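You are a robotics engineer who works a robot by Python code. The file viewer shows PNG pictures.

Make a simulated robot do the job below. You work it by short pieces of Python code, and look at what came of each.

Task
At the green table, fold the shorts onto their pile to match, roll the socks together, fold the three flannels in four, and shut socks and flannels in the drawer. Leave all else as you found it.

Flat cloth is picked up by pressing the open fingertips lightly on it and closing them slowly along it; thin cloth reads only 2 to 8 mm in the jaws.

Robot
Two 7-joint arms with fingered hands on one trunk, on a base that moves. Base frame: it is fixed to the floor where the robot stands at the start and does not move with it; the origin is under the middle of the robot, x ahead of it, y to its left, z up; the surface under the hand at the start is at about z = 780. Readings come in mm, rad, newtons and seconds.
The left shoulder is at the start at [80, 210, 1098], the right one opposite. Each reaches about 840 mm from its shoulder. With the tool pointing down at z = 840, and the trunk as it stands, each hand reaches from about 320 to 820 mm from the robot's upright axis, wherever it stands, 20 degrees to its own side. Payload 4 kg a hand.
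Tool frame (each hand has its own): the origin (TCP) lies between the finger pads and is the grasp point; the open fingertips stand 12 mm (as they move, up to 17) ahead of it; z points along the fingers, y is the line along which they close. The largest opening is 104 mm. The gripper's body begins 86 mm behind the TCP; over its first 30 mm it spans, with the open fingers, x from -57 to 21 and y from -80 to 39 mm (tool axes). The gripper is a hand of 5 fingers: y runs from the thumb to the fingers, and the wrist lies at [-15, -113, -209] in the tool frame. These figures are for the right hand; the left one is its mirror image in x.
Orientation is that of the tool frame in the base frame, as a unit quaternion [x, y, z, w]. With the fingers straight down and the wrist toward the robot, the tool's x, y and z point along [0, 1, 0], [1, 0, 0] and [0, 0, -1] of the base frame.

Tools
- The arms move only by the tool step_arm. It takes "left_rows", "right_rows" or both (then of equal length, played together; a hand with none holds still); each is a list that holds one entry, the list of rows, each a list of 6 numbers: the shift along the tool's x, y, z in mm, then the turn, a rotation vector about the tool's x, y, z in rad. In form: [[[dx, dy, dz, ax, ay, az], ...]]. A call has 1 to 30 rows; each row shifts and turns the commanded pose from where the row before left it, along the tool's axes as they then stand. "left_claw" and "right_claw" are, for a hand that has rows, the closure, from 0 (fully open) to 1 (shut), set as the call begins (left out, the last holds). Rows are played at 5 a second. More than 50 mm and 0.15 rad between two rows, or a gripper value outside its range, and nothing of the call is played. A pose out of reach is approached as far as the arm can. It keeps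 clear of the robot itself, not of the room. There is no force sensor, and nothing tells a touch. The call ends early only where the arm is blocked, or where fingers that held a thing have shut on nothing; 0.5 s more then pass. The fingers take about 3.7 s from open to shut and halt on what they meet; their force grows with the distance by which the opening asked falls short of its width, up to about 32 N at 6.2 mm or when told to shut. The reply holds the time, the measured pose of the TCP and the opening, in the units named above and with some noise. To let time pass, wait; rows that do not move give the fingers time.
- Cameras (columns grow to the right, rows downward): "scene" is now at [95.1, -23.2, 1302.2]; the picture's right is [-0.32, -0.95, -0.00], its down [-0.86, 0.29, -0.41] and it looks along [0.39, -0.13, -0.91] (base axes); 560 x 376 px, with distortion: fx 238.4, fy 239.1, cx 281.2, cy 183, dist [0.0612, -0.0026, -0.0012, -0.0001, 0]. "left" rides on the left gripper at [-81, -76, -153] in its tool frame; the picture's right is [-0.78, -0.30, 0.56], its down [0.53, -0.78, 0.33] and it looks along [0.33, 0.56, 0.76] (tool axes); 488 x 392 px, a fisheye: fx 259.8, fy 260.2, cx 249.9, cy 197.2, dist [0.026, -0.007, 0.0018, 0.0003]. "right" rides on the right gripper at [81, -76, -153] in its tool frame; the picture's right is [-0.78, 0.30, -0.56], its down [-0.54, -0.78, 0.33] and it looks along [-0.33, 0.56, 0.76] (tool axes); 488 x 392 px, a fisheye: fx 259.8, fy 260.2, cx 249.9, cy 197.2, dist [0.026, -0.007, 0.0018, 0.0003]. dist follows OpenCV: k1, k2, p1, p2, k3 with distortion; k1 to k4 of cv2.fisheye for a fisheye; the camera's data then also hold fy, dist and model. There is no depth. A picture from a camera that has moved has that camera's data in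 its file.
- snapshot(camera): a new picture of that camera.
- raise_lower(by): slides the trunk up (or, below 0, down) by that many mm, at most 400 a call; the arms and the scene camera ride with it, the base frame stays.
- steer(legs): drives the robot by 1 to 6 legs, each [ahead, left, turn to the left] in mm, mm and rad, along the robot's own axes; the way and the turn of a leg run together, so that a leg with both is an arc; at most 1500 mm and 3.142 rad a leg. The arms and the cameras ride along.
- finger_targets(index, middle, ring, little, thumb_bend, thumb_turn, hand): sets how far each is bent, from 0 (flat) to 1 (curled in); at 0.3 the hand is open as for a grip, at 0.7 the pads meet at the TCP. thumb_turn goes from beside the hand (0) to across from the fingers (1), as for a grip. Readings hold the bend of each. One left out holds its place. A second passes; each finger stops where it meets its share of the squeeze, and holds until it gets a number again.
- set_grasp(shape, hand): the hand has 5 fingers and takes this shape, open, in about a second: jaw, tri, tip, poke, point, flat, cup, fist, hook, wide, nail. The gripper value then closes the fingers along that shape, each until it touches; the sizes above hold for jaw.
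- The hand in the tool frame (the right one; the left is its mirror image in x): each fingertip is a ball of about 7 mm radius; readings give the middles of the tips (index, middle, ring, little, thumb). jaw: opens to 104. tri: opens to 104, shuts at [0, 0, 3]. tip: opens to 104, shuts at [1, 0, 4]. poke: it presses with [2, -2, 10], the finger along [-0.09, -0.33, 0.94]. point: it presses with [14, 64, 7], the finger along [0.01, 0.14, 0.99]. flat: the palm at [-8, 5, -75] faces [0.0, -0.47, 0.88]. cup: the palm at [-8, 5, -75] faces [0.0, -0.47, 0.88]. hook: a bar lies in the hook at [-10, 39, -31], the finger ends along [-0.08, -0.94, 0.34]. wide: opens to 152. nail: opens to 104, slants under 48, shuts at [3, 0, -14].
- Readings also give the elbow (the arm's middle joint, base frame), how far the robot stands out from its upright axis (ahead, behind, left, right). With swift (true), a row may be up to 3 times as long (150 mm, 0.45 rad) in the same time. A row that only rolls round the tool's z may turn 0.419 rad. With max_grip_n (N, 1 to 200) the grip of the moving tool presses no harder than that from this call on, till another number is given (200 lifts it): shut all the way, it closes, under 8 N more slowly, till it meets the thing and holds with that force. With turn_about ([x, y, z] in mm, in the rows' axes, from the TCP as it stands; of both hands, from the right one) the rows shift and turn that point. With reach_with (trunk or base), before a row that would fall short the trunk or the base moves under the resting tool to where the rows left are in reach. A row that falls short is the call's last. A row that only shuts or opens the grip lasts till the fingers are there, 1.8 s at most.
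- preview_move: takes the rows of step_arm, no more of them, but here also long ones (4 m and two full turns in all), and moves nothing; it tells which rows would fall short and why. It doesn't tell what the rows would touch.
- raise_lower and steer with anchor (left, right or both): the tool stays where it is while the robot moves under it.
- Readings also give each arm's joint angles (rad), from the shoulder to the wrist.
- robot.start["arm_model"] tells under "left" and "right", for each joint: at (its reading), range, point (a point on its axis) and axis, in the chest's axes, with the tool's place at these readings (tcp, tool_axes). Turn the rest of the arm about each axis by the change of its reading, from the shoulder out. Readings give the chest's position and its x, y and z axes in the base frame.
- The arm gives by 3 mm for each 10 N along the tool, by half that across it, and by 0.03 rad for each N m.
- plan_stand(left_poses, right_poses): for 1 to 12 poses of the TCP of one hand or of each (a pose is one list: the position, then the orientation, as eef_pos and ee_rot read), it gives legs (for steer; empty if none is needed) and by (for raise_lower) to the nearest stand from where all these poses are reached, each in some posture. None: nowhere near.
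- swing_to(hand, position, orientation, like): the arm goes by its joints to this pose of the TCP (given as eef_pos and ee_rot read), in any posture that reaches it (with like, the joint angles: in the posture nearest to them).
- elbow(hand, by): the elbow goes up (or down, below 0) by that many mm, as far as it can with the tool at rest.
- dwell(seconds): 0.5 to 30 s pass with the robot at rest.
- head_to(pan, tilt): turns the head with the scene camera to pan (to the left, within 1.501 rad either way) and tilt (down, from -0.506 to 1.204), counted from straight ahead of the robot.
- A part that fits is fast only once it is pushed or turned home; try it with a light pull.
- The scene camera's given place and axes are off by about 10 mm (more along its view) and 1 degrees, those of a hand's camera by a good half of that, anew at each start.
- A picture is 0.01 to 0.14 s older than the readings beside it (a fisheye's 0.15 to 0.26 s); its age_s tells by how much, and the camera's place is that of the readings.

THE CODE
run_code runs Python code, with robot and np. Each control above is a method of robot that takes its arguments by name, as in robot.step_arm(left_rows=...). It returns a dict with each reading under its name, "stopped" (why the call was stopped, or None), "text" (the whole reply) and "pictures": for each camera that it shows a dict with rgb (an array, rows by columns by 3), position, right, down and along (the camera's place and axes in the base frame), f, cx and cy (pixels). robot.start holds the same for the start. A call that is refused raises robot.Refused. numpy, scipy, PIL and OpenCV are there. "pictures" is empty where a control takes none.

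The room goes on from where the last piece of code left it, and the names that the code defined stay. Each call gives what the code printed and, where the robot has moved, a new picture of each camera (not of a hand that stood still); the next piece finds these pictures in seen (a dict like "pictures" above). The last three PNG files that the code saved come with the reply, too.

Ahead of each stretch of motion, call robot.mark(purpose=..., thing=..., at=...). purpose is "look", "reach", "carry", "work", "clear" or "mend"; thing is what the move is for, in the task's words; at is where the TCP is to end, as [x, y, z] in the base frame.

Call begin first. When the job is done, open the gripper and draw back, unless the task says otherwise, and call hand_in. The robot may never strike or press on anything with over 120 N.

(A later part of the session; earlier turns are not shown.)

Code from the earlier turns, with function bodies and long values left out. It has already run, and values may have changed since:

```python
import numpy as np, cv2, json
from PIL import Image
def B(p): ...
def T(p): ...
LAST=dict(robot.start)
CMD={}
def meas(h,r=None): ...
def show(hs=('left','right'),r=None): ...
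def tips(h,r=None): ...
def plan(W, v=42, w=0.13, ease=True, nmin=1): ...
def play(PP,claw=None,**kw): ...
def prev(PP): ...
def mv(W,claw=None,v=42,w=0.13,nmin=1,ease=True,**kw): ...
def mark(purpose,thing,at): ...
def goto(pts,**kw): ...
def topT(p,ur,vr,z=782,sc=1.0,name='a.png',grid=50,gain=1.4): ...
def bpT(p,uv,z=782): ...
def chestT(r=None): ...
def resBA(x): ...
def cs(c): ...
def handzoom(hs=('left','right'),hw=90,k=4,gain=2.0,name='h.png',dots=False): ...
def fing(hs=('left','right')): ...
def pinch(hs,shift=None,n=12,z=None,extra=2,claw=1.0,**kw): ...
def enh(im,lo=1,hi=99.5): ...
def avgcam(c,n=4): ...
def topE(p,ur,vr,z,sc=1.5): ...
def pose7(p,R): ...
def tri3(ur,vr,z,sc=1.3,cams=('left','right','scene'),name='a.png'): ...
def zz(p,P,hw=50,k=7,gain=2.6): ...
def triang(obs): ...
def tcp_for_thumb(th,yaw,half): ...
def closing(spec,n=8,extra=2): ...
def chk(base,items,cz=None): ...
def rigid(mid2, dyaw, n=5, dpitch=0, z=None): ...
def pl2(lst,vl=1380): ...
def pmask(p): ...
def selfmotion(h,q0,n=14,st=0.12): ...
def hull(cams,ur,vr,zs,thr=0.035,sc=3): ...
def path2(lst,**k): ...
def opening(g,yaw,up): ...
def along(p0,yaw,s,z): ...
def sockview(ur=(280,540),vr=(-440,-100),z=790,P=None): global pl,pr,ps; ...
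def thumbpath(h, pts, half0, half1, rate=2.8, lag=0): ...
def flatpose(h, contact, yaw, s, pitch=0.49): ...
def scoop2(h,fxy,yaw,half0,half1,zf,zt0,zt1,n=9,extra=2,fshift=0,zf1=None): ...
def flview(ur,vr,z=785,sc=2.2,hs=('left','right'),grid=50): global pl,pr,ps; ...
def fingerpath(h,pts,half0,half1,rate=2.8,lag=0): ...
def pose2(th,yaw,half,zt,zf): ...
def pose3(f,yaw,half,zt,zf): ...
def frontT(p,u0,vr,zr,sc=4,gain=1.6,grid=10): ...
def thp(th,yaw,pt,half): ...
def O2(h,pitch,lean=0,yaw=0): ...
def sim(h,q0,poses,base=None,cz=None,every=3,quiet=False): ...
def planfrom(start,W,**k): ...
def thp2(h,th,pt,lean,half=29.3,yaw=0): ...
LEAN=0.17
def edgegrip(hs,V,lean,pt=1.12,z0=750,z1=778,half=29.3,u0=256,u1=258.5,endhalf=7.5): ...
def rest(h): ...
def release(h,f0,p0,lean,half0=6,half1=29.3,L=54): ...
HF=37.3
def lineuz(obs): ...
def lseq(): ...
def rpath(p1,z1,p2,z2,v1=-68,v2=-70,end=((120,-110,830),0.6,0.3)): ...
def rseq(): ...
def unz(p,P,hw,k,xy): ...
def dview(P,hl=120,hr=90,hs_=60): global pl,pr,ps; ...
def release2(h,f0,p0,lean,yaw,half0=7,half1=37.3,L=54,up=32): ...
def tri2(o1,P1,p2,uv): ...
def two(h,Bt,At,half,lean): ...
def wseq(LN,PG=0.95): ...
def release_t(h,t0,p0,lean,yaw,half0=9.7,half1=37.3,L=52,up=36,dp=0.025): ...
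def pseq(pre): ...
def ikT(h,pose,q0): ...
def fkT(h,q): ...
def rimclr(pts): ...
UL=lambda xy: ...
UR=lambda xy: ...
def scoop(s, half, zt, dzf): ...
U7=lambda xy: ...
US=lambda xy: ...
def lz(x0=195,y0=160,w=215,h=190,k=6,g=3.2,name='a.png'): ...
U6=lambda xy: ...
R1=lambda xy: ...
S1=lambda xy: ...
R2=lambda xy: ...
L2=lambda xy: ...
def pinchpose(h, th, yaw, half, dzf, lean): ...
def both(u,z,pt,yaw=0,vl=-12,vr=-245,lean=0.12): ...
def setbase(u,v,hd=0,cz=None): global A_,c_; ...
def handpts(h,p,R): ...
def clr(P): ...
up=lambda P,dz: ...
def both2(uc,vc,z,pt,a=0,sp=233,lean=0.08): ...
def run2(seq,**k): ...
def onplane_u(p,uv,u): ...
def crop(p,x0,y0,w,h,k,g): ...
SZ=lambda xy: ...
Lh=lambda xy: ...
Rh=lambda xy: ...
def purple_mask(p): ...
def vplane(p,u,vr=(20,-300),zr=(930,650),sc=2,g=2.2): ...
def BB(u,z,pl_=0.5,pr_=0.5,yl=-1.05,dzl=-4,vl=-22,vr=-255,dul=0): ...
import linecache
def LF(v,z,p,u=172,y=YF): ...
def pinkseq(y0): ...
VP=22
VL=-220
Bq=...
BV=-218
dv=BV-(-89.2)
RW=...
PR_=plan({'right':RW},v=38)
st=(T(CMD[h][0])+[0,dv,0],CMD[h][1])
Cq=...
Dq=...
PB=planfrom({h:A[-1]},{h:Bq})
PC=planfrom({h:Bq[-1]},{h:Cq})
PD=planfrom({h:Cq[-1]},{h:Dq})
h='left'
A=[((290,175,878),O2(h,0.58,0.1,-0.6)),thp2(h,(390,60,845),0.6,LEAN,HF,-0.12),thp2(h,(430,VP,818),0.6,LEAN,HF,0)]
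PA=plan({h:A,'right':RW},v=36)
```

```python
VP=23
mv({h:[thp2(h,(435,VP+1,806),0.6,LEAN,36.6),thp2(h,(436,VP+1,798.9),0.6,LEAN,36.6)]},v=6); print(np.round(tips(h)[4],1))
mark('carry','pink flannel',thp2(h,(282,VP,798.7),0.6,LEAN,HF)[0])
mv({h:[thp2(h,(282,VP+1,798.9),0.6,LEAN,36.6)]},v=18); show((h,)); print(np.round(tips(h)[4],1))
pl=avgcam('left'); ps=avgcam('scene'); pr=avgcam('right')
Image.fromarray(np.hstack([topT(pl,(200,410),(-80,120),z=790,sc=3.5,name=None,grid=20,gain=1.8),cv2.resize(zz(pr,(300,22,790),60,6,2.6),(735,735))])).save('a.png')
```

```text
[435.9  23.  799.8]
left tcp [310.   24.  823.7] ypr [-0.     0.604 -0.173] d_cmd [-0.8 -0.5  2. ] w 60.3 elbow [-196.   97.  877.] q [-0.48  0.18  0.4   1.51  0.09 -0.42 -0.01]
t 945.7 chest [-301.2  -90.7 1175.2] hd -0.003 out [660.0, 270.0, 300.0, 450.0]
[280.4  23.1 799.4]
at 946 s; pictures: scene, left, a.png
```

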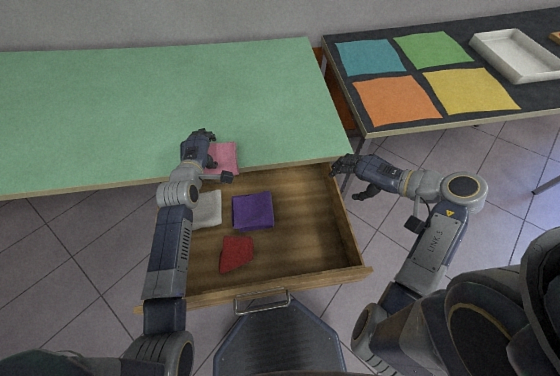

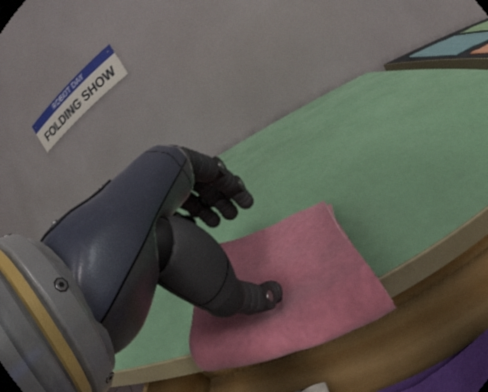

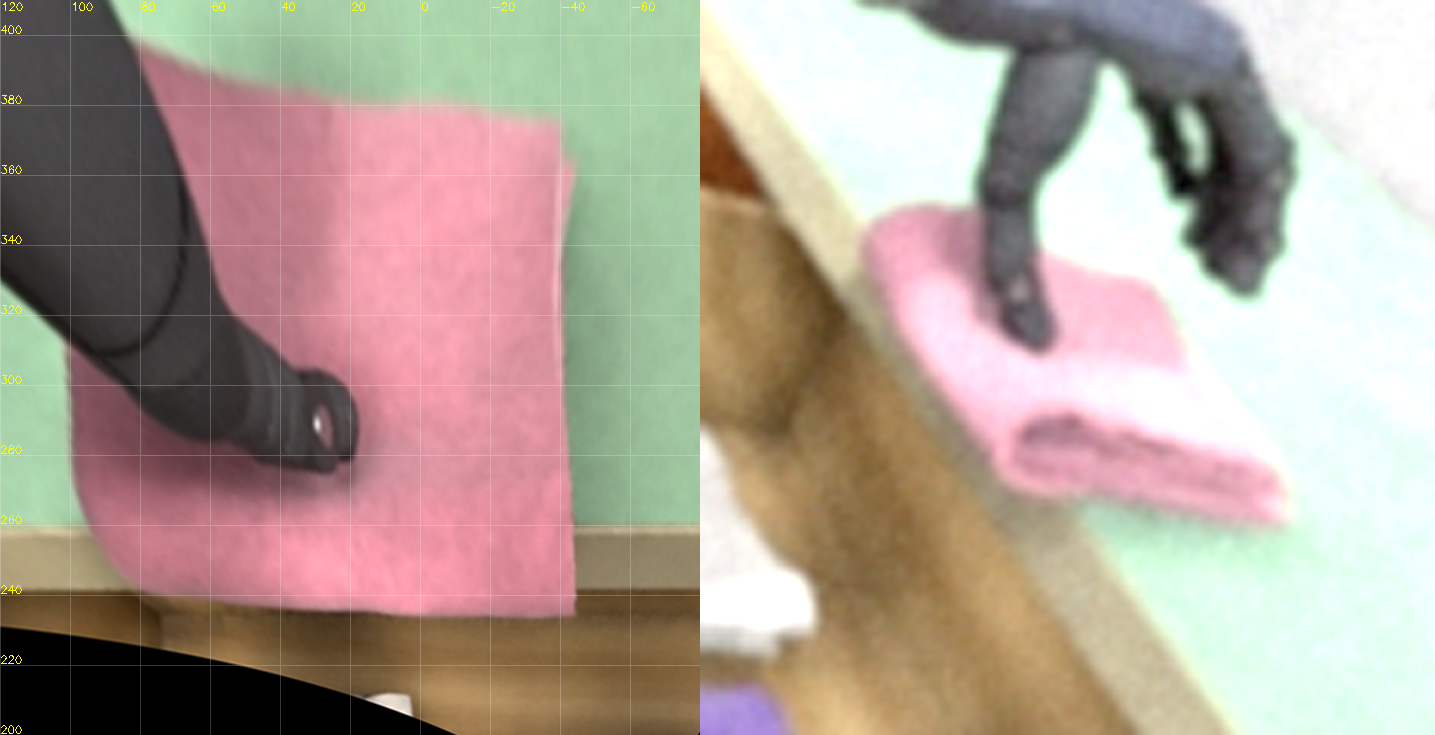

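```python
def rest(y,vend):
    G=[thp2(h,(281,VP,821),0.62,LEAN,HF,0),thp2(h,(232,VP,822),0.76,LEAN,HF,y/2),thp2(h,(209,VP,788),0.92,LEAN,HF,y),thp2(h,(224,VP,759),1.0,LEAN,HF,y)]
    C=[thp2(h,(253,VP,764),1.0,LEAN,HF,y),((265,VP,795),O2(h,1.0,LEAN,y)),((265,VP,803),O2(h,0.85,LEAN,y)),((265,vend,803),O2(h,0.8,0.12,y))]+[((u,vend,z),O2(h,p,l,y)) for u,z,p,l in ((246,792,0.75,0.08),(218,752,0.66,0.06),(200,708,0.58,0.04),(190,680,0.55,0.03),(182,666,0.56,0.03),(150,712,0.36,0.03))]
    return G,C
for y,vend in ((0,VP-1),(0,-60),(0.08,VP-1),(-0.08,-60)):
    G,C=rest(y,vend); PA=plan({h:G},v=18,w=0.1); PC=planfrom({h:G[-1]},{h:C},v=20,w=0.08)
    print(y,vend,sim(h,LAST['left_joint angles'],PA[h]+PC[h],every=5)[1:]); prev({h:PA[h]+PC[h]})
```

```text
left 4 [259.  23. 850.] [-0.58 -0.05  0.39  1.7  -0.23 -0.25  0.38] el [-255.  133.  877.] e 0.1 m 0.87
   left 9 [242.  23. 792.] [ 1.03 -0.25 -0.93  1.38 -0.63  0.46  0.49] el [-280.   56.  887.] e 0.0 m 0.84
   left 14 [265.  22. 803.] [ 0.99 -0.11 -1.07  1.5  -0.59  0.03  0.58] el [-261.   94.  878.] e 0.1 m 0.88
   left 19 [211.  22. 736.] [ 0.79 -0.27 -0.82  1.51 -0.64 -0.06  0.48] el [-299.   64.  890.] e 0.0 m 0.88
   left 24 [169.  22. 671.] [ 0.72 -0.32 -0.73  1.44 -0.69 -0.09  0.5 ] el [-314.   59.  895.] e 0.0 m 0.83
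   left 27 [150.  22. 712.] [ 0.36 -0.3  -0.53  1.68 -0.46 -0.43  0.39] el [-325.   93.  894.] e 0.0 m 0.85
0 22 (np.float64(0.63), np.float64(0.3))
every row is in reach
   left 4 [259.  23. 850.] [-0.58 -0.05  0.39  1.7  -0.23 -0.25  0.38] el [-255.  133.  877.] e 0.1 m 0.87
   left 9 [242.  23. 792.] [ 1.03 -0.25 -0.93  1.38 -0.63  0.46  0.49] el [-280.   56.  887.] e 0.0 m 0.84
   left 14 [266.  10. 803.] [ 1.11 -0.14 -1.19  1.48 -0.53  0.07  0.51] el [-261.   86.  879.] e 0.3 m 0.76
   left 19 [242. -60. 789.] [ 1.33 -0.51 -1.3   1.46 -0.68  0.05  0.23] el [-277.  -22.  916.] e 0.0 m 0.54
   left 24 [198. -60. 701.] [ 1.3  -0.59 -1.1   1.33 -0.72  0.1   0.16] el [-288.  -44.  932.] e 0.0 m 0.56
   left 29 [153. -60. 703.] [ 1.1  -0.6  -1.06  1.52 -0.7  -0.23  0.2 ] el [-319.  -30.  933.] e 0.0 m 0.55
   left 30 [150. -60. 712.] [ 1.07 -0.6  -1.07  1.57 -0.68 -0.29  0.19] el [-323.  -27.  933.] e 0.0 m 0.55
0 -60 (np.float64(0.44), np.float64(0.3))
every row is in reach
   left 4 [259.  24. 850.] [-0.63 -0.05  0.41  1.7  -0.48 -0.27  0.63] el [-255.  134.  877.] e 0.1 m 0.87
   left 9 [242.  25. 792.] [-0.67 -0.12  0.34  1.37 -2.49 -0.47  2.65] el [-270.  150.  880.] e 0.0 m 0.35
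   left 14 [265.  22. 803.] [-0.54 -0.05  0.25  1.49 -1.64 -0.25  1.77] el [-253.  133.  876.] e 0.2 m 1.07
   left 19 [211.  22. 736.] [-0.58 -0.15  0.16  1.5  -1.31 -0.45  1.49] el [-277.  152.  881.] e 0.0 m 1.01
   left 24 [169.  22. 671.] [-0.58 -0.19  0.11  1.42 -1.22 -0.5   1.48] el [-286.  160.  884.] e 0.1 m 0.96
   left 27 [150.  22. 712.] [-0.6  -0.23  0.12  1.67 -0.75 -0.65  1.  ] el [-297.  168.  888.] e 0.0 m 0.9
0.08 22 (np.float64(0.26), np.float64(0.2))
every row is in reach
   left 4 [259.  22. 850.] [-0.53 -0.05  0.37  1.69  0.06 -0.24  0.08] el [-255.  131.  876.] e 0.1 m 0.87
   left 9 [242.  22. 792.] [-0.59 -0.12  0.4   1.37 -0.03  0.4   0.17] el [-272.  145.  880.] e 0.0 m 1.03
   left 14 [266.  10. 803.] [-0.67 -0.04  0.49  1.47 -0.37  0.06  0.49] el [-252.  132.  876.] e 0.2 m 1.09
   left 19 [242. -60. 789.] [-0.09 -0.01 -0.39  1.48  1.83  0.35 -1.72] el [-243.  130.  875.] e 0.0 m 1.04
   left 24 [198. -60. 701.] [-0.12 -0.07 -0.42  1.36  1.79  0.42 -1.65] el [-259.  133.  877.] e 0.0 m 1.07
   left 29 [153. -60. 703.] [-0.12 -0.14 -0.44  1.54  2.32  0.58 -2.19] el [-280.  136.  880.] e 0.0 m 0.54
   left 30 [150. -60. 712.] [-0.13 -0.14 -0.44  1.59  2.38  0.62 -2.25] el [-281.  136.  881.] e 0.0 m 0.48
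-0.08 -60 (np.float64(0.48), np.float64(0.3))
every row is in reach
at 946 s; pictures: scene
```

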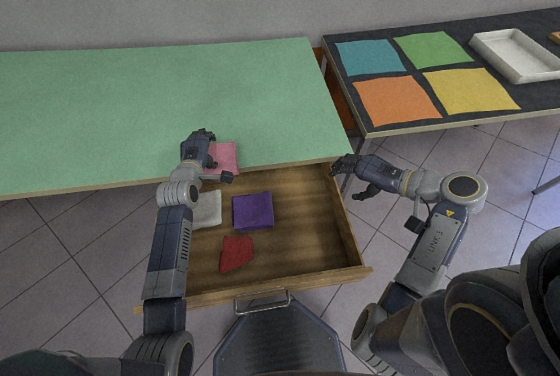

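```python
YK=-0.08
G,C=rest(YK,VP-1); PA=plan({h:G},v=18,w=0.1)
mark('reach','pink flannel',(265,VP,795))
play(PA); show((h,)); print(np.round(tips(h),1))
pl=avgcam('left'); pr=avgcam('right')
Image.fromarray(np.hstack([frontT(pl,240,(-60,110),(730,850),5,2.2),cv2.resize(zz(pr,(270,22,790),55,6,2.6),(600,600))])).save('a.png')
```

```text
left tcp [241.4  21.2 792.4] ypr [-0.075  1.001 -0.174] d_cmd [-0.6 -0.8  0.6] w 60.1 elbow [-275.  143.  880.] q [-0.56 -0.13  0.36  1.38 -0.04  0.4   0.18]
t 948.0 chest [-300.9  -90.6 1175.1] hd -0.003 out [580.0, 270.0, 300.0, 450.0]
[[262.8  13.  822. ]
 [267.4  29.3 819.6]
 [267.7  46.1 821.7]
 [262.8  65.  828.6]
 [223.5  21.7 758.6]]
at 948 s; pictures: scene, left, a.png
```

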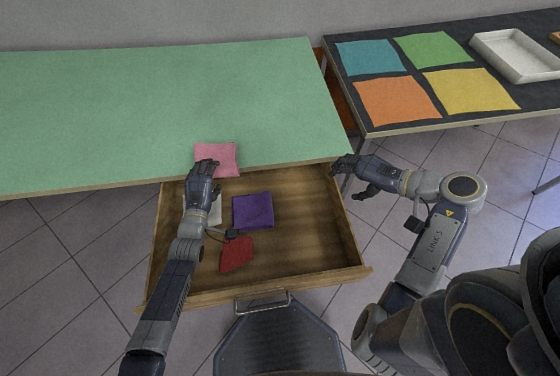

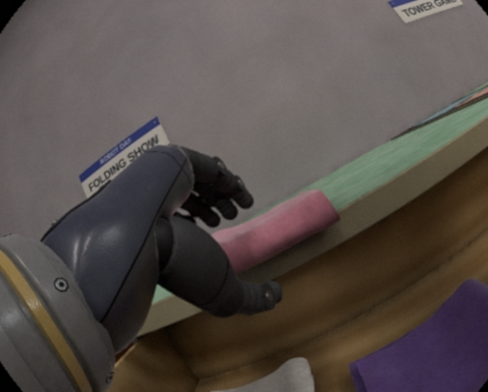

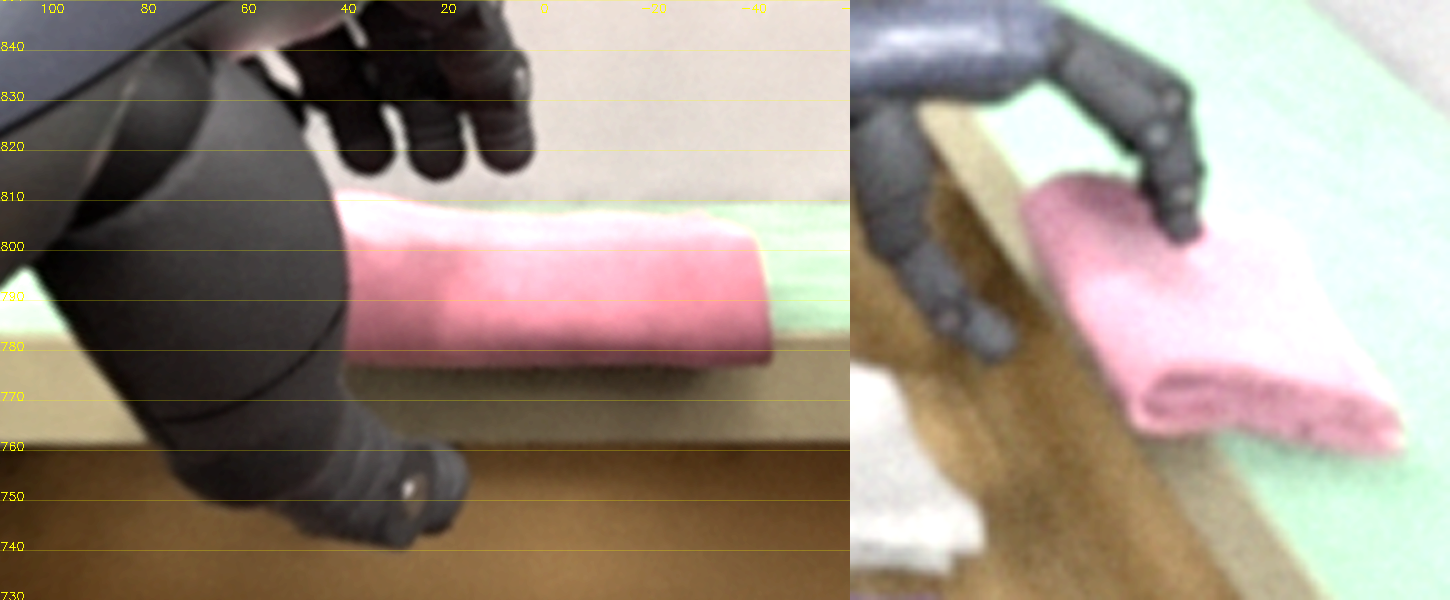

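```python
LK=0.1; half=37.3; endhalf=9.5
mv({h:[thp2(h,(253,VP+1,764),1.0,LK,half,YK)]},v=12)
n=(half-endhalf)/2.8; PP=[]
for i in range(int(np.ceil(n))+2):
    s=min(1,(i+1)/n); hf=half+(endhalf-half)*s
    p,R=thp2(h,(253+6*s,VP+1,764+20*s),1.0,LK,hf,YK); PP.append((B(p),R))
play({h:PP},{h:1}); show((h,)); fing((h,)); print(np.round(tips(h),1))
dview((275,22,792),hl=100,hr=55,hs_=40)
```

```text
left tcp [262.4  23.  798.7] ypr [-0.077  1.008 -0.1  ] d_cmd [ 0.4 -1.   5.3] w 0.0 elbow [-259.  133.  877.] q [-0.51 -0.06  0.32  1.35  0.1   0.37 -0.02]
t 954.2 chest [-301.6  -90.8 1175.2] hd -0.003 out [580.0, 270.0, 300.0, 450.0]
left bend [0.69, 0.7, 0.71, 0.72, 0.64, 1.0] tips(tool) [[-6.5, 4.1, 5.4], [10.4, 4.6, 6.3], [-0.6, -14.7, 2.6]] tipz [799.6 798.7 798.4 784.9]
[[268.   15.5 799.6]
 [271.8  32.  798.7]
 [268.5  50.9 798.4]
 [260.3  67.  804.6]
 [256.6  22.6 784.9]]
at 954 s; pictures: scene, left, h.png
```

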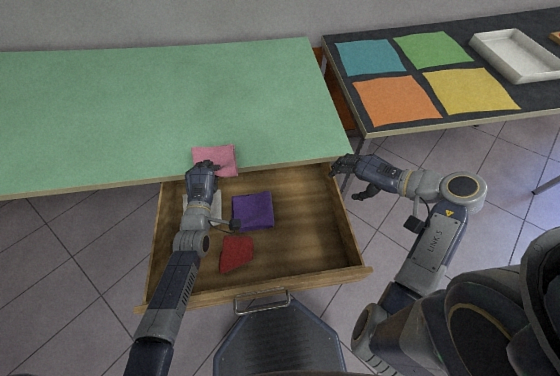

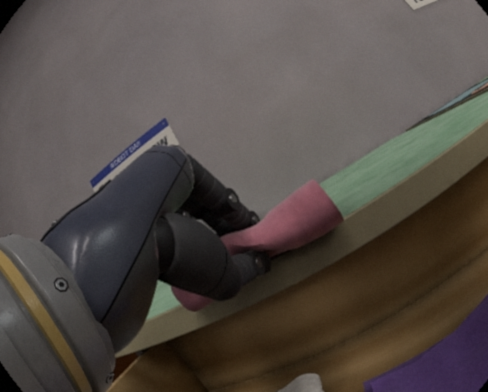

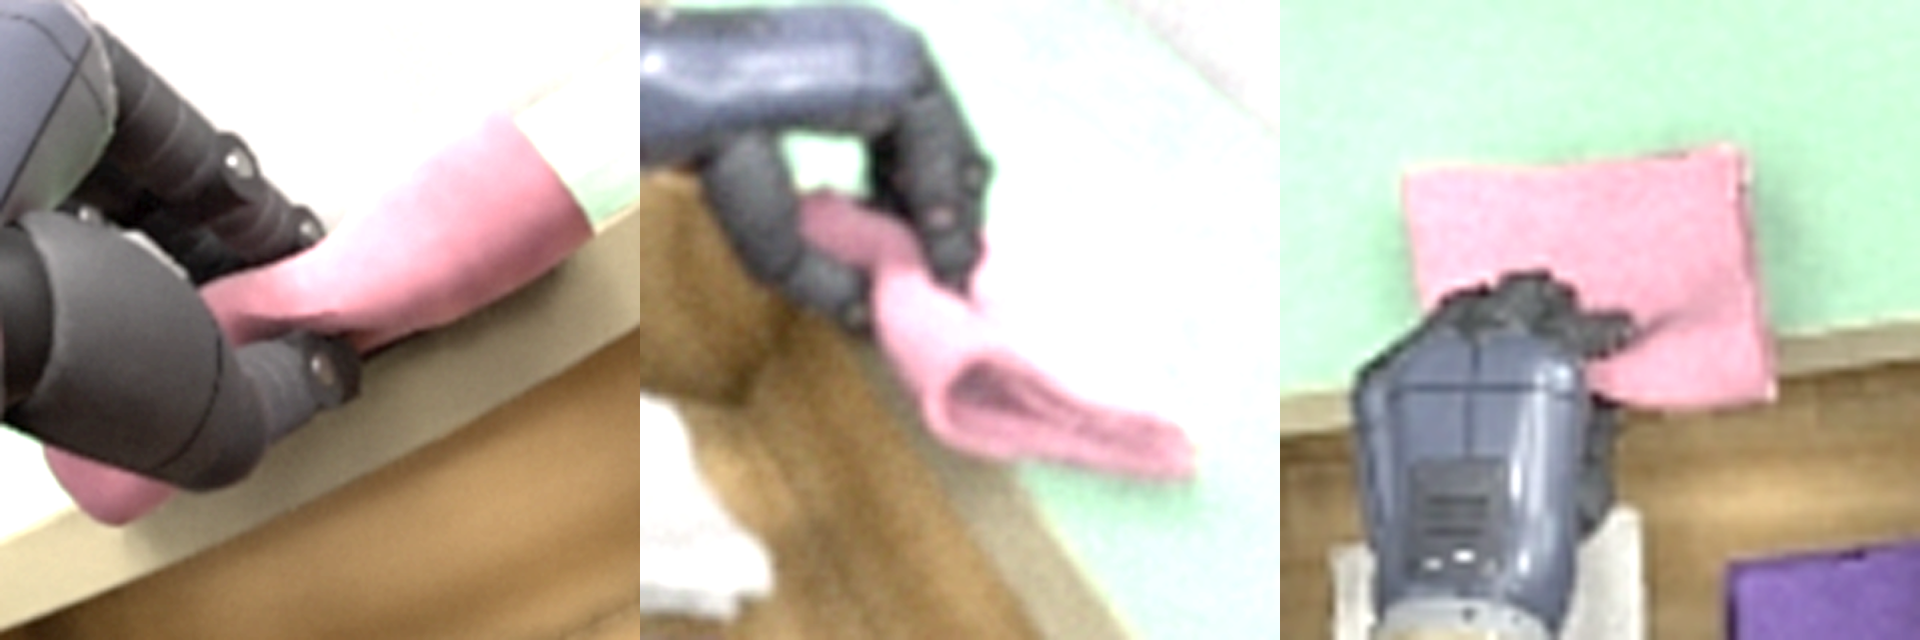

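```python
mark('carry','pink flannel',(182,VL,666))
mv({h:[((264,VP,804),O2(h,0.95,LK,YK)),((265,VP-14,804),O2(h,0.88,LK,YK))]},v=7,w=0.04); show((h,)); fing((h,)); print(np.round(tips(h),1))
dview((285,15,795),hl=100,hr=55,hs_=40)
```

```text
left tcp [263.9   9.  804.6] ypr [-0.082  0.887 -0.095] d_cmd [-1.1 -0.   0.6] w 0.0 elbow [-257.  130.  877.] q [-0.37 -0.06  0.15  1.46  0.49  0.14 -0.42]
t 956.1 chest [-301.2  -90.6 1175.1] hd -0.003 out [590.0, 270.0, 290.0, 450.0]
left bend [0.7, 0.7, 0.71, 0.72, 0.64, 1.0] tips(tool) [[-7.3, 4.1, 3.5], [10.4, 4.6, 6.3], [-0.6, -14.7, 2.6]] tipz [806.  803.6 803.3 791.6]
[[268.    1.  806. ]
 [273.2  18.  803.6]
 [270.   36.3 803.3]
 [261.6  52.2 811.8]
 [256.5   8.7 791.6]]
at 956 s; pictures: scene, left, h.png
```

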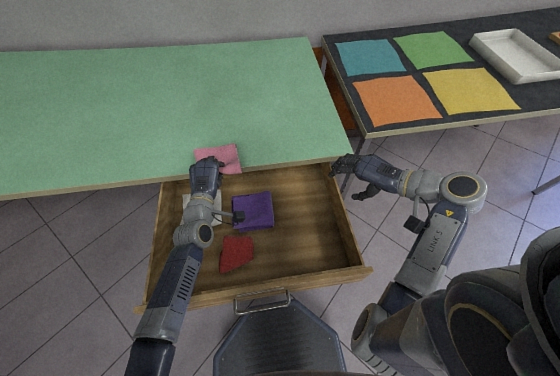

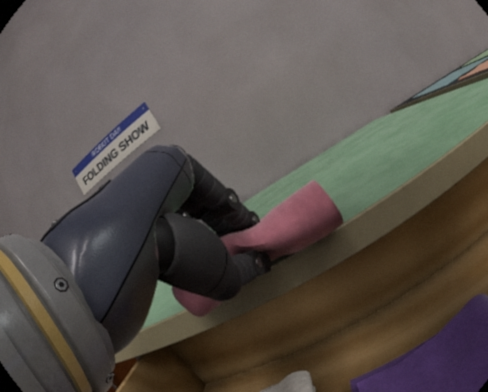

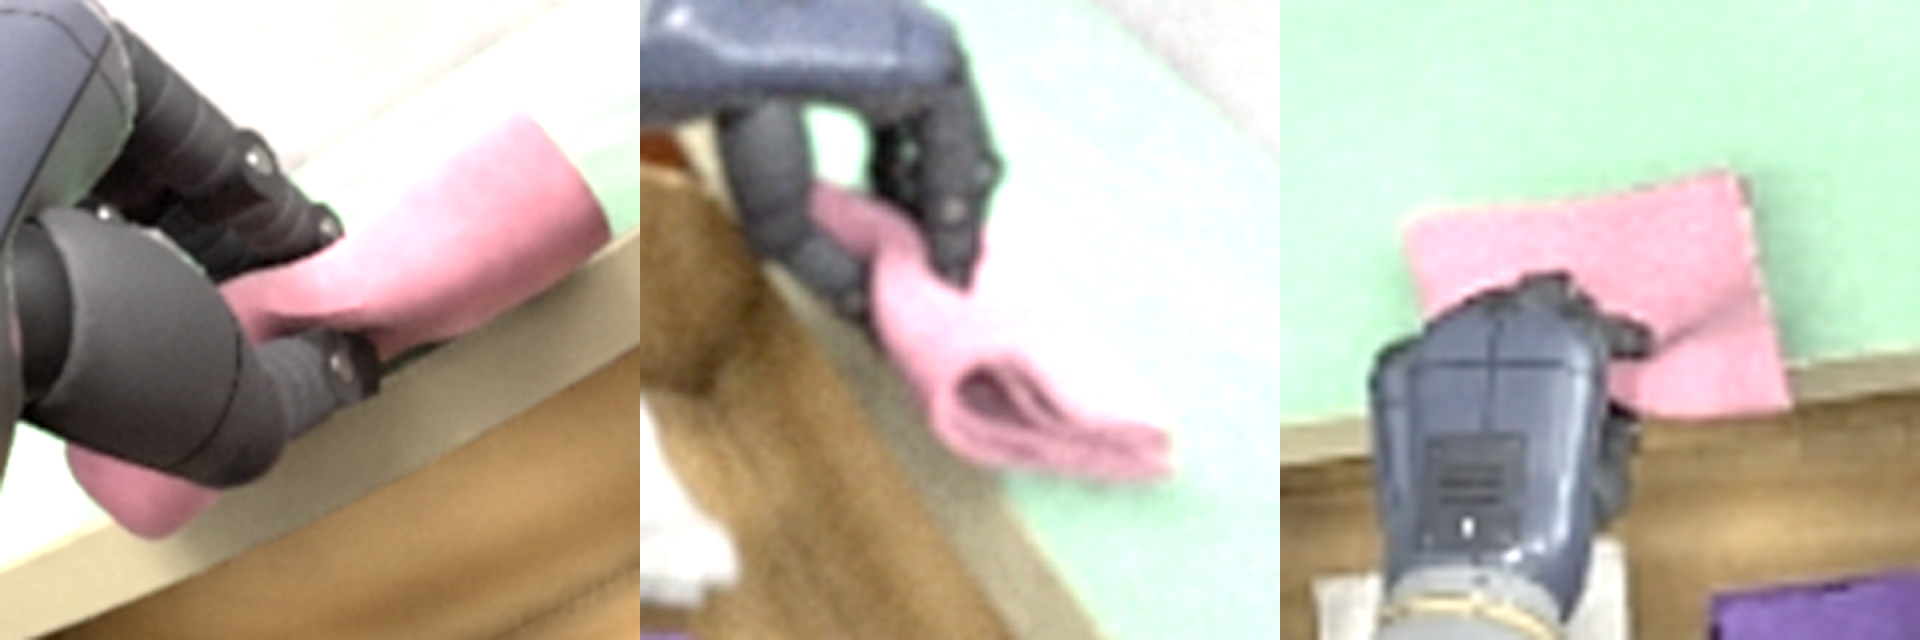

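```python
goto([(-301,-295,0)]); show(); fing((h,)); print(np.round(tips(h),1))
P=T(meas(h)[0])+[20,0,-8]
dview(P,hl=110,hr=60,hs_=50)
topT(ps,(60,420),(-360,-40),z=792,sc=2.5,name='a.png',grid=20,gain=1.5)
```

```text
left tcp [ 264.1 -194.8  804. ] ypr [-0.079  0.879 -0.099] d_cmd [0. 0. 0.] w 0.0 elbow [-257.  -74.  877.] q [-0.37 -0.05  0.15  1.47  0.51  0.13 -0.43]
right tcp [ 111.4 -525.4  860.9] ypr [0.751 0.5   0.055] d_cmd [0. 0. 0.] w 69.4 elbow [-221. -491.  875.] q [-0.02  0.05  0.75  1.86 -2.02  1.68  1.93]
t 958.2 chest [-301.  -295.6 1175.1] hd -0.001 out [590.0, 270.0, 290.0, 450.0]
left bend [0.7, 0.7, 0.71, 0.72, 0.64, 1.0] tips(tool) [[-7.3, 4.1, 3.5], [10.4, 4.6, 6.3], [-0.6, -14.7, 2.6]] tipz [805.4 802.9 802.6 791.1]
[[ 268.3 -202.7  805.4]
 [ 273.4 -185.7  802.9]
 [ 270.2 -167.4  802.6]
 [ 261.9 -151.5  811.1]
 [ 256.7 -195.   791.1]]
at 958 s; pictures: scene, right, left, h.png, a.png
```

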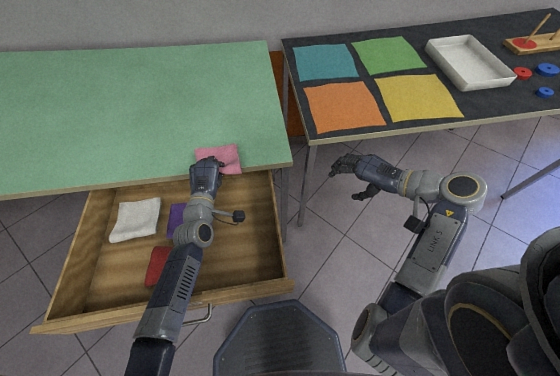

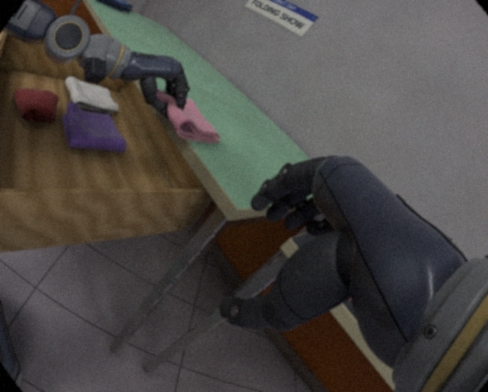

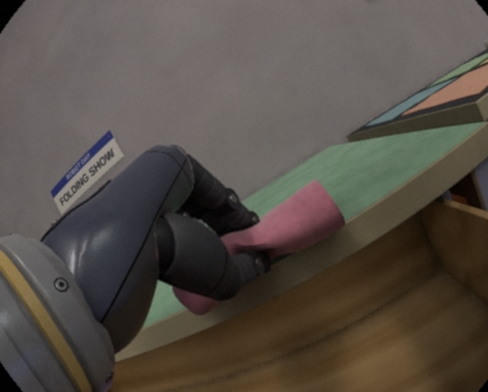

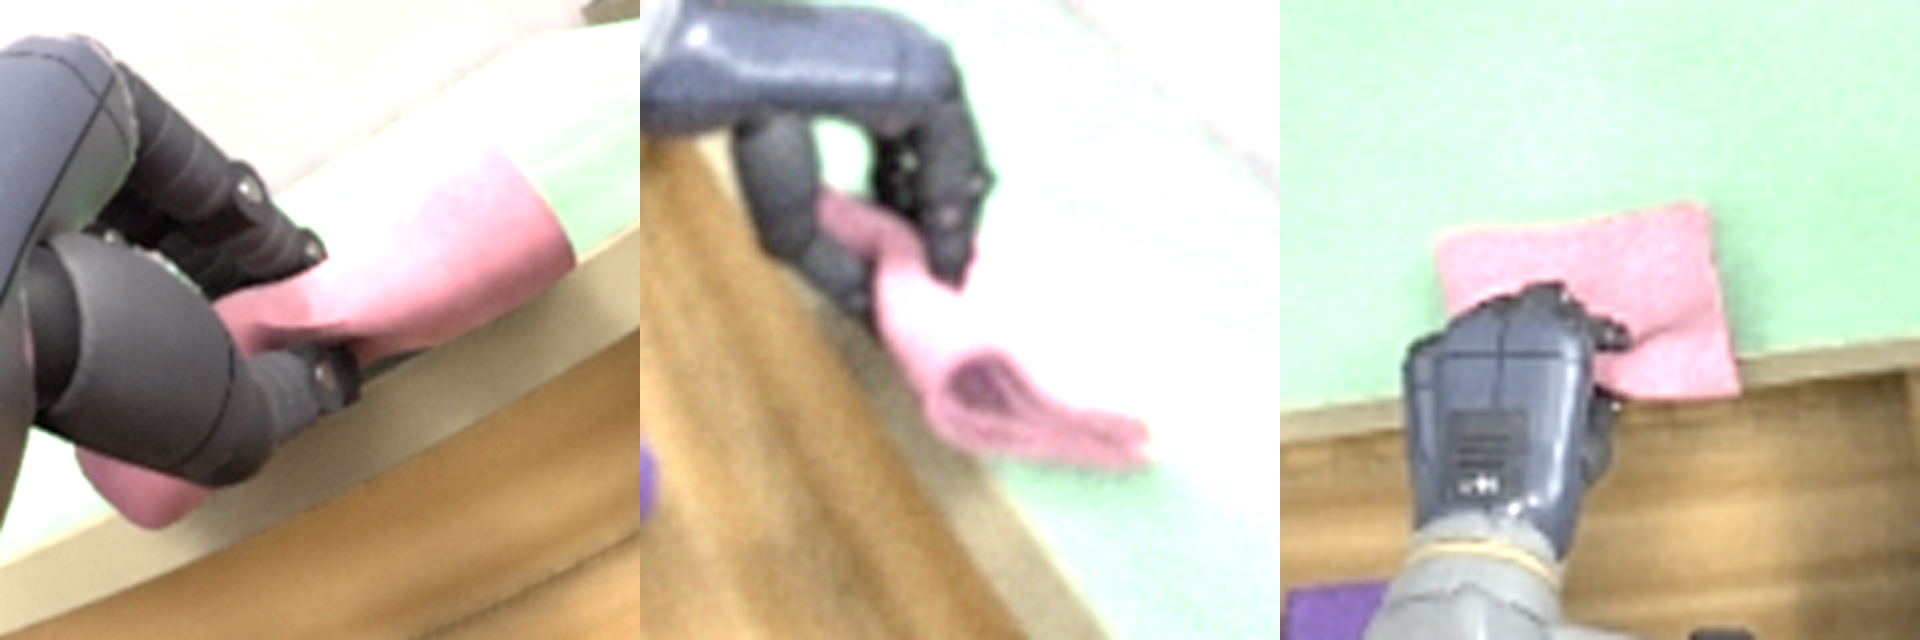

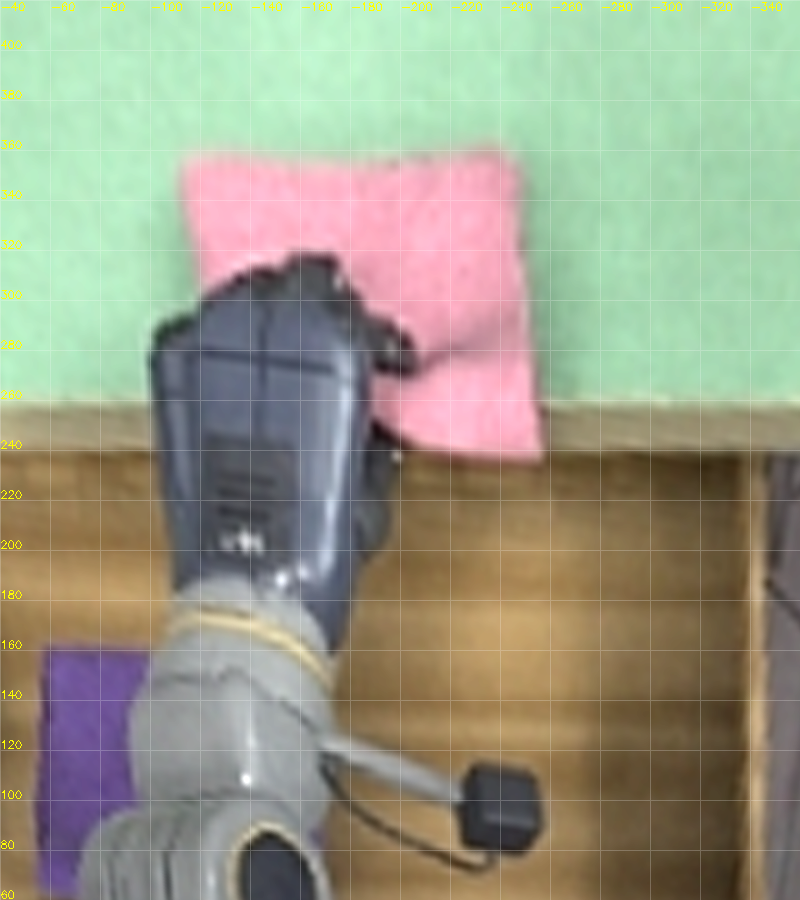

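```python
YW=-0.18
WD=[((265,-232,804),O2(h,0.82,0.08,YW))]+[((u,v,z),O2(h,p,l,YW)) for u,v,z,p,l in ((246,-240,792,0.75,0.07),(218,-241,752,0.66,0.06),(200,-241,708,0.58,0.05),(190,-240,680,0.55,0.05))]
WE=[((182,-238,666),O2(h,0.56,0.05,YW))]
PP=plan({h:WD},v=15,w=0.08); P3=planfrom({h:WD[-1]},{h:WE},v=7)
t0=T(P3[h][-1][0]+P3[h][-1][1]@np.array([0,-9.7,2.8])); rl=release_t(h,t0,0.56,0.05,YW,L=56,up=40)
print(sim(h,LAST['left_joint angles'],PP[h]+P3[h]+rl,every=3)[1:]); print([round(clr(handpts(h,T(p),R)[18:])) for p,R in PP[h]+P3[h]+rl])
c_,A_=chestT(); q=LAST['left_joint angles']; dd=[]
for pz in (PP[h]+P3[h]+rl):
    q,_,_=sim(h,q,[pz],quiet=True); pts=fkT(h,q)[2]; L_=np.linspace(pts[4],pts[5],20); dd.append(round(clr(L_)))
print('forearm axis clearance',dd)
ok=prev({h:PP[h]+P3[h]+rl})
```

```text
left 2 [ 265. -230.  804.] [-0.27 -0.01 -0.    1.46  1.07  0.05 -1.01] el [-245.  -78.  875.] e 0.3 m 1.1
   left 5 [ 234. -241.  779.] [-0.28 -0.07 -0.06  1.52  2.25  0.14 -2.19] el [-262.  -72.  877.] e 0.2 m 0.61
   left 8 [ 213. -241.  740.] [-0.26 -0.11 -0.11  1.48  2.16  0.16 -2.09] el [-272.  -69.  879.] e 0.1 m 0.71
   left 11 [ 197. -241.  699.] [-0.21 -0.12 -0.16  1.4   1.99  0.16 -1.91] el [-275.  -70.  880.] e 0.3 m 0.87
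   left 14 [ 188. -240.  677.] [-0.17 -0.12 -0.21  1.34  1.72  0.15 -1.64] el [-277.  -71.  880.] e 0.1 m 1.03
   left 17 [ 182. -238.  666.] [-0.2  -0.13 -0.18  1.3   1.36  0.16 -1.28] el [-280.  -69.  880.] e 0.3 m 1.02
   left 20 [ 186. -239.  670.] [-0.18 -0.13 -0.19  1.31  1.43  0.15 -1.35] el [-278.  -70.  880.] e 0.1 m 1.03
   left 23 [ 176. -237.  673.] [-0.18 -0.15 -0.19  1.37  2.    0.16 -1.93] el [-285.  -69.  882.] e 0.3 m 0.86
   left 26 [ 161. -234.  680.] [-0.38 -0.18 -0.04  1.48  2.47  0.28 -2.36] el [-291.  -56.  884.] e 0.1 m 0.39
   left 29 [ 154. -233.  714.] [-0.49 -0.19  0.06  1.64  2.77  0.49 -2.63] el [-291.  -49.  884.] e 0.0 m 0.09
(np.float64(0.09), np.float64(0.3))
[102, 106, 114, 112, 107, 100, 91, 83, 75, 66, 58, 48, 39, 34, 31, 25, 19, 16, 17, 20, 21, 21, 26, 32, 37, 44, 54, 62, 72, 85]
forearm axis clearance [117, 120, 125, 128, 127, 123, 118, 112, 105, 98, 90, 81, 73, 68, 65, 60, 55, 52, 52, 54, 56, 56, 61, 65, 70, 75, 83, 94, 110, 126]
every row is in reach
at 958 s; pictures: scene
```

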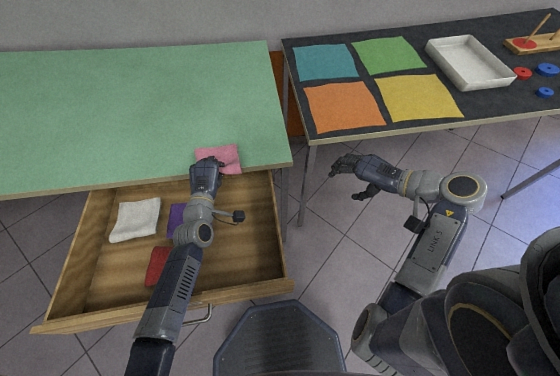

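```python
mark('carry','pink flannel',(182,-238,666))
play(PP); show((h,)); fing((h,))
dview((225,-238,668),hl=120,hr=60,hs_=55)
```

```text
left tcp [ 190.4 -240.   681.2] ypr [-0.184  0.55  -0.049] d_cmd [ 0.4 -0.   1.2] w 0.0 elbow [-291. -119.  885.] q [ 0.66 -0.21 -0.83  1.36  0.22 -0.02 -0.35]
t 962.9 chest [-301.3 -295.2 1175.3] hd -0.001 out [520.0, 270.0, 300.0, 450.0]
left bend [0.7, 0.71, 0.72, 0.72, 0.64, 1.0] tips(tool) [[-6.2, 1.3, 4.2], [12.2, 1.8, 5.8], [0.4, -16.1, 3.1]] tipz [678.6 676.7 680.2 670.1]
at 963 s; pictures: scene, left, h.png
```

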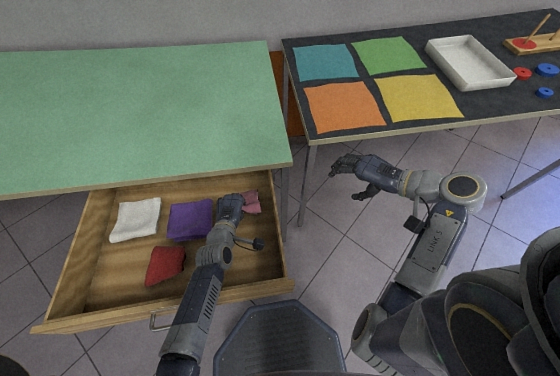

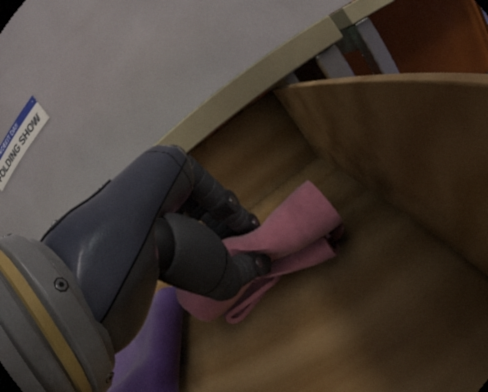

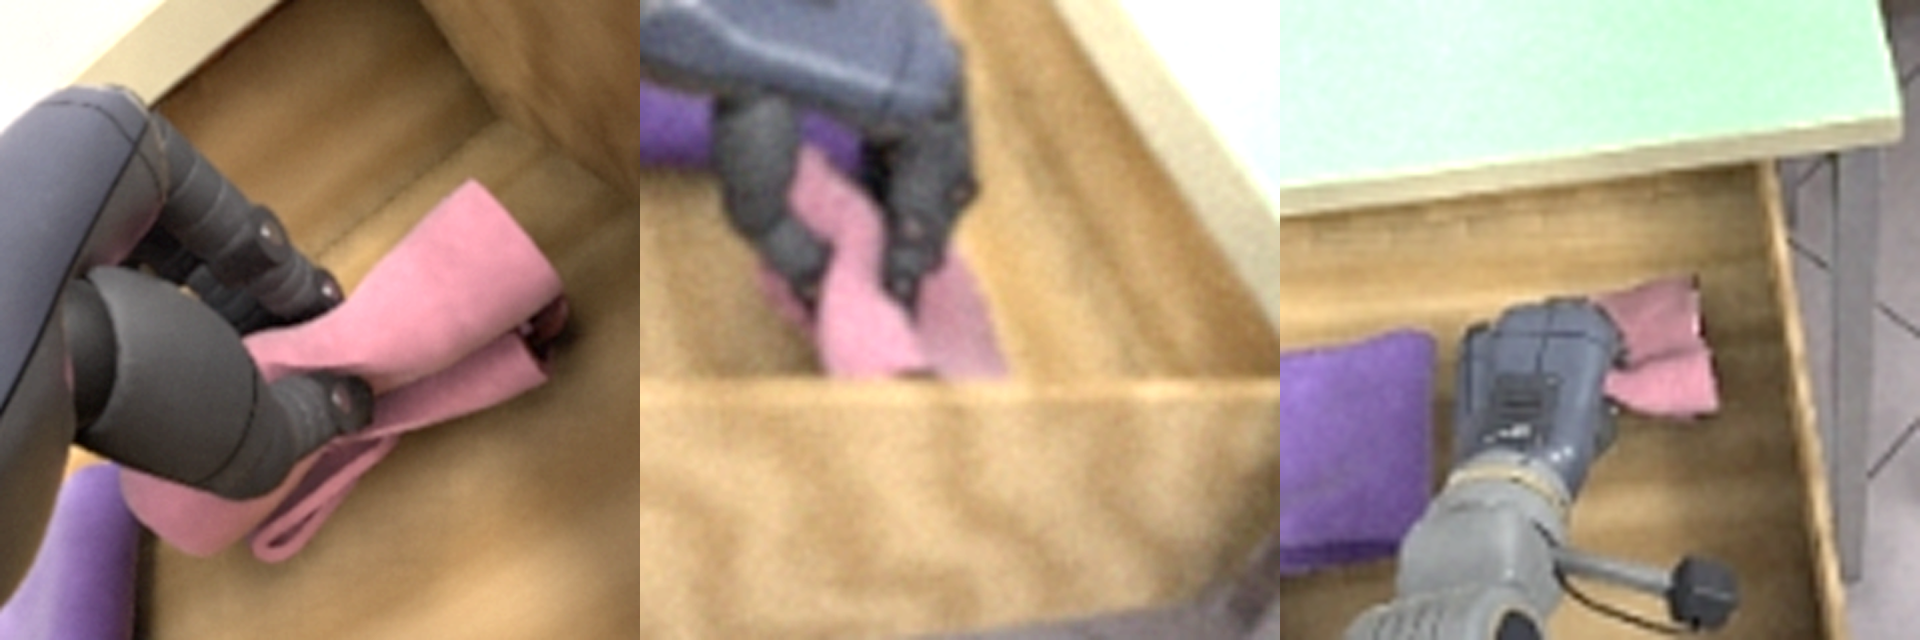

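```python
pl=avgcam('left',10); ps=avgcam('scene',10)
Image.fromarray(np.hstack([zz(pl,(195,-255,665),90,5,3.4),cv2.resize(zz(ps,(215,-260,665),30,15,2.2),(900,900))])).save('h.png')
print([np.round(bpT(pl,xy,z)[0]).tolist() for xy,z in (((232,323),647),((279,277),647),((336,258),647),((345,232),655))])
topT(ps,(100,330),(-340,-120),z=655,sc=3.5,name='a.png',grid=20,gain=2)
```

```text
[[166.0, -194.0, 647.0], [182.0, -241.0, 647.0], [163.0, -284.0, 647.0], [170.0, -300.0, 655.0]]
at 963 s; pictures: h.png, a.png
```

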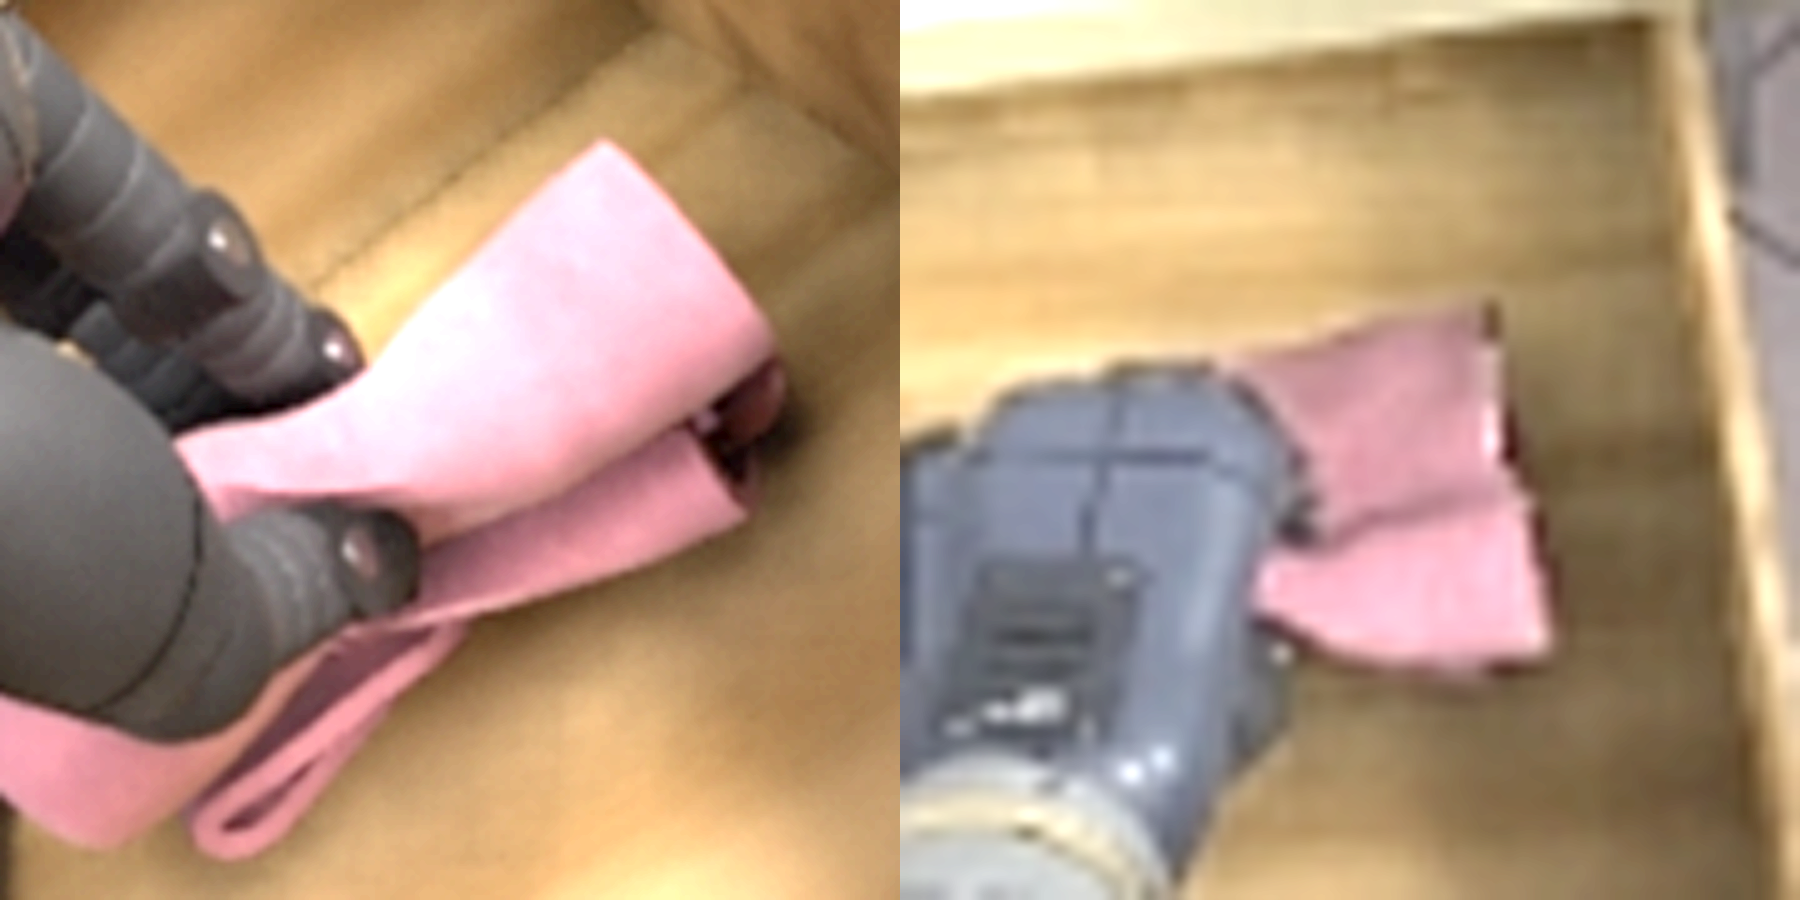

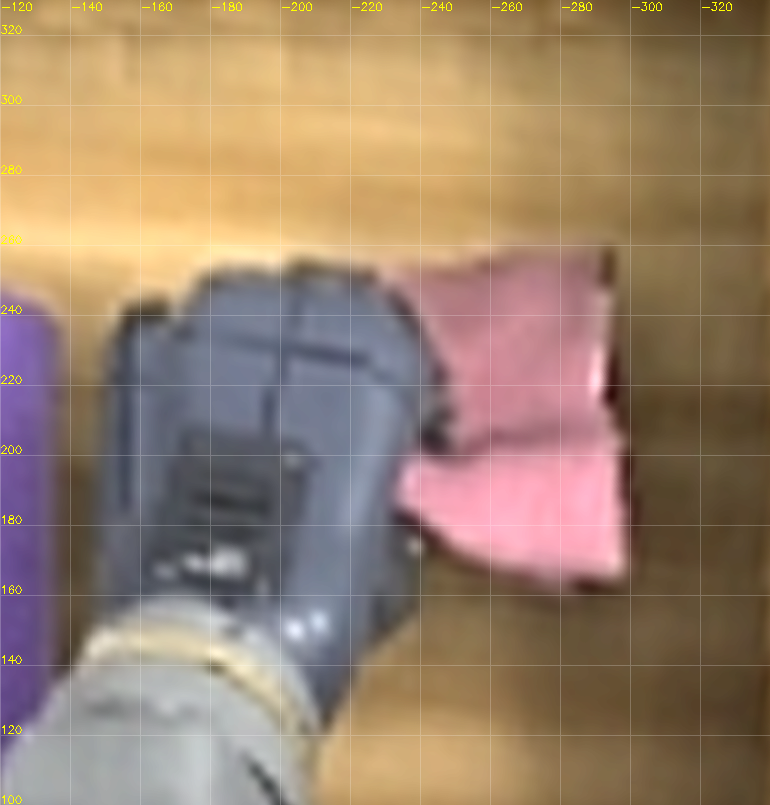

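```python
mark('mend','pink flannel',(240,-240,778))
W=[((196,-240,720),O2(h,0.58,0.05,YW)),((215,-240,758),O2(h,0.66,0.05,YW)),((238,-240,778),O2(h,0.75,0.05,YW))]
PP=plan({h:W},v=12,w=0.05)
if prev(PP):
    play(PP); show((h,)); fing((h,))
    dview((250,-238,720),hl=130,hr=60,hs_=55)
```

```text
every row is in reach
left tcp [ 238.2 -239.1  778.2] ypr [-0.183  0.752 -0.051] d_cmd [0.2 0.9 0.2] w 0.0 elbow [-273. -110.  880.] q [ 0.77 -0.14 -0.97  1.5   0.21 -0.02 -0.3 ]
t 966.1 chest [-300.8 -295.1 1175.2] hd -0.001 out [560.0, 270.0, 300.0, 450.0]
left bend [0.7, 0.71, 0.72, 0.72, 0.64, 1.0] tips(tool) [[-5.7, 3.6, 3.6], [11.9, 2.8, 5.9], [0.2, -14.7, 3.7]] tipz [778.2 775.4 777.4 765.5]
at 967 s; pictures: scene, left, h.png
```

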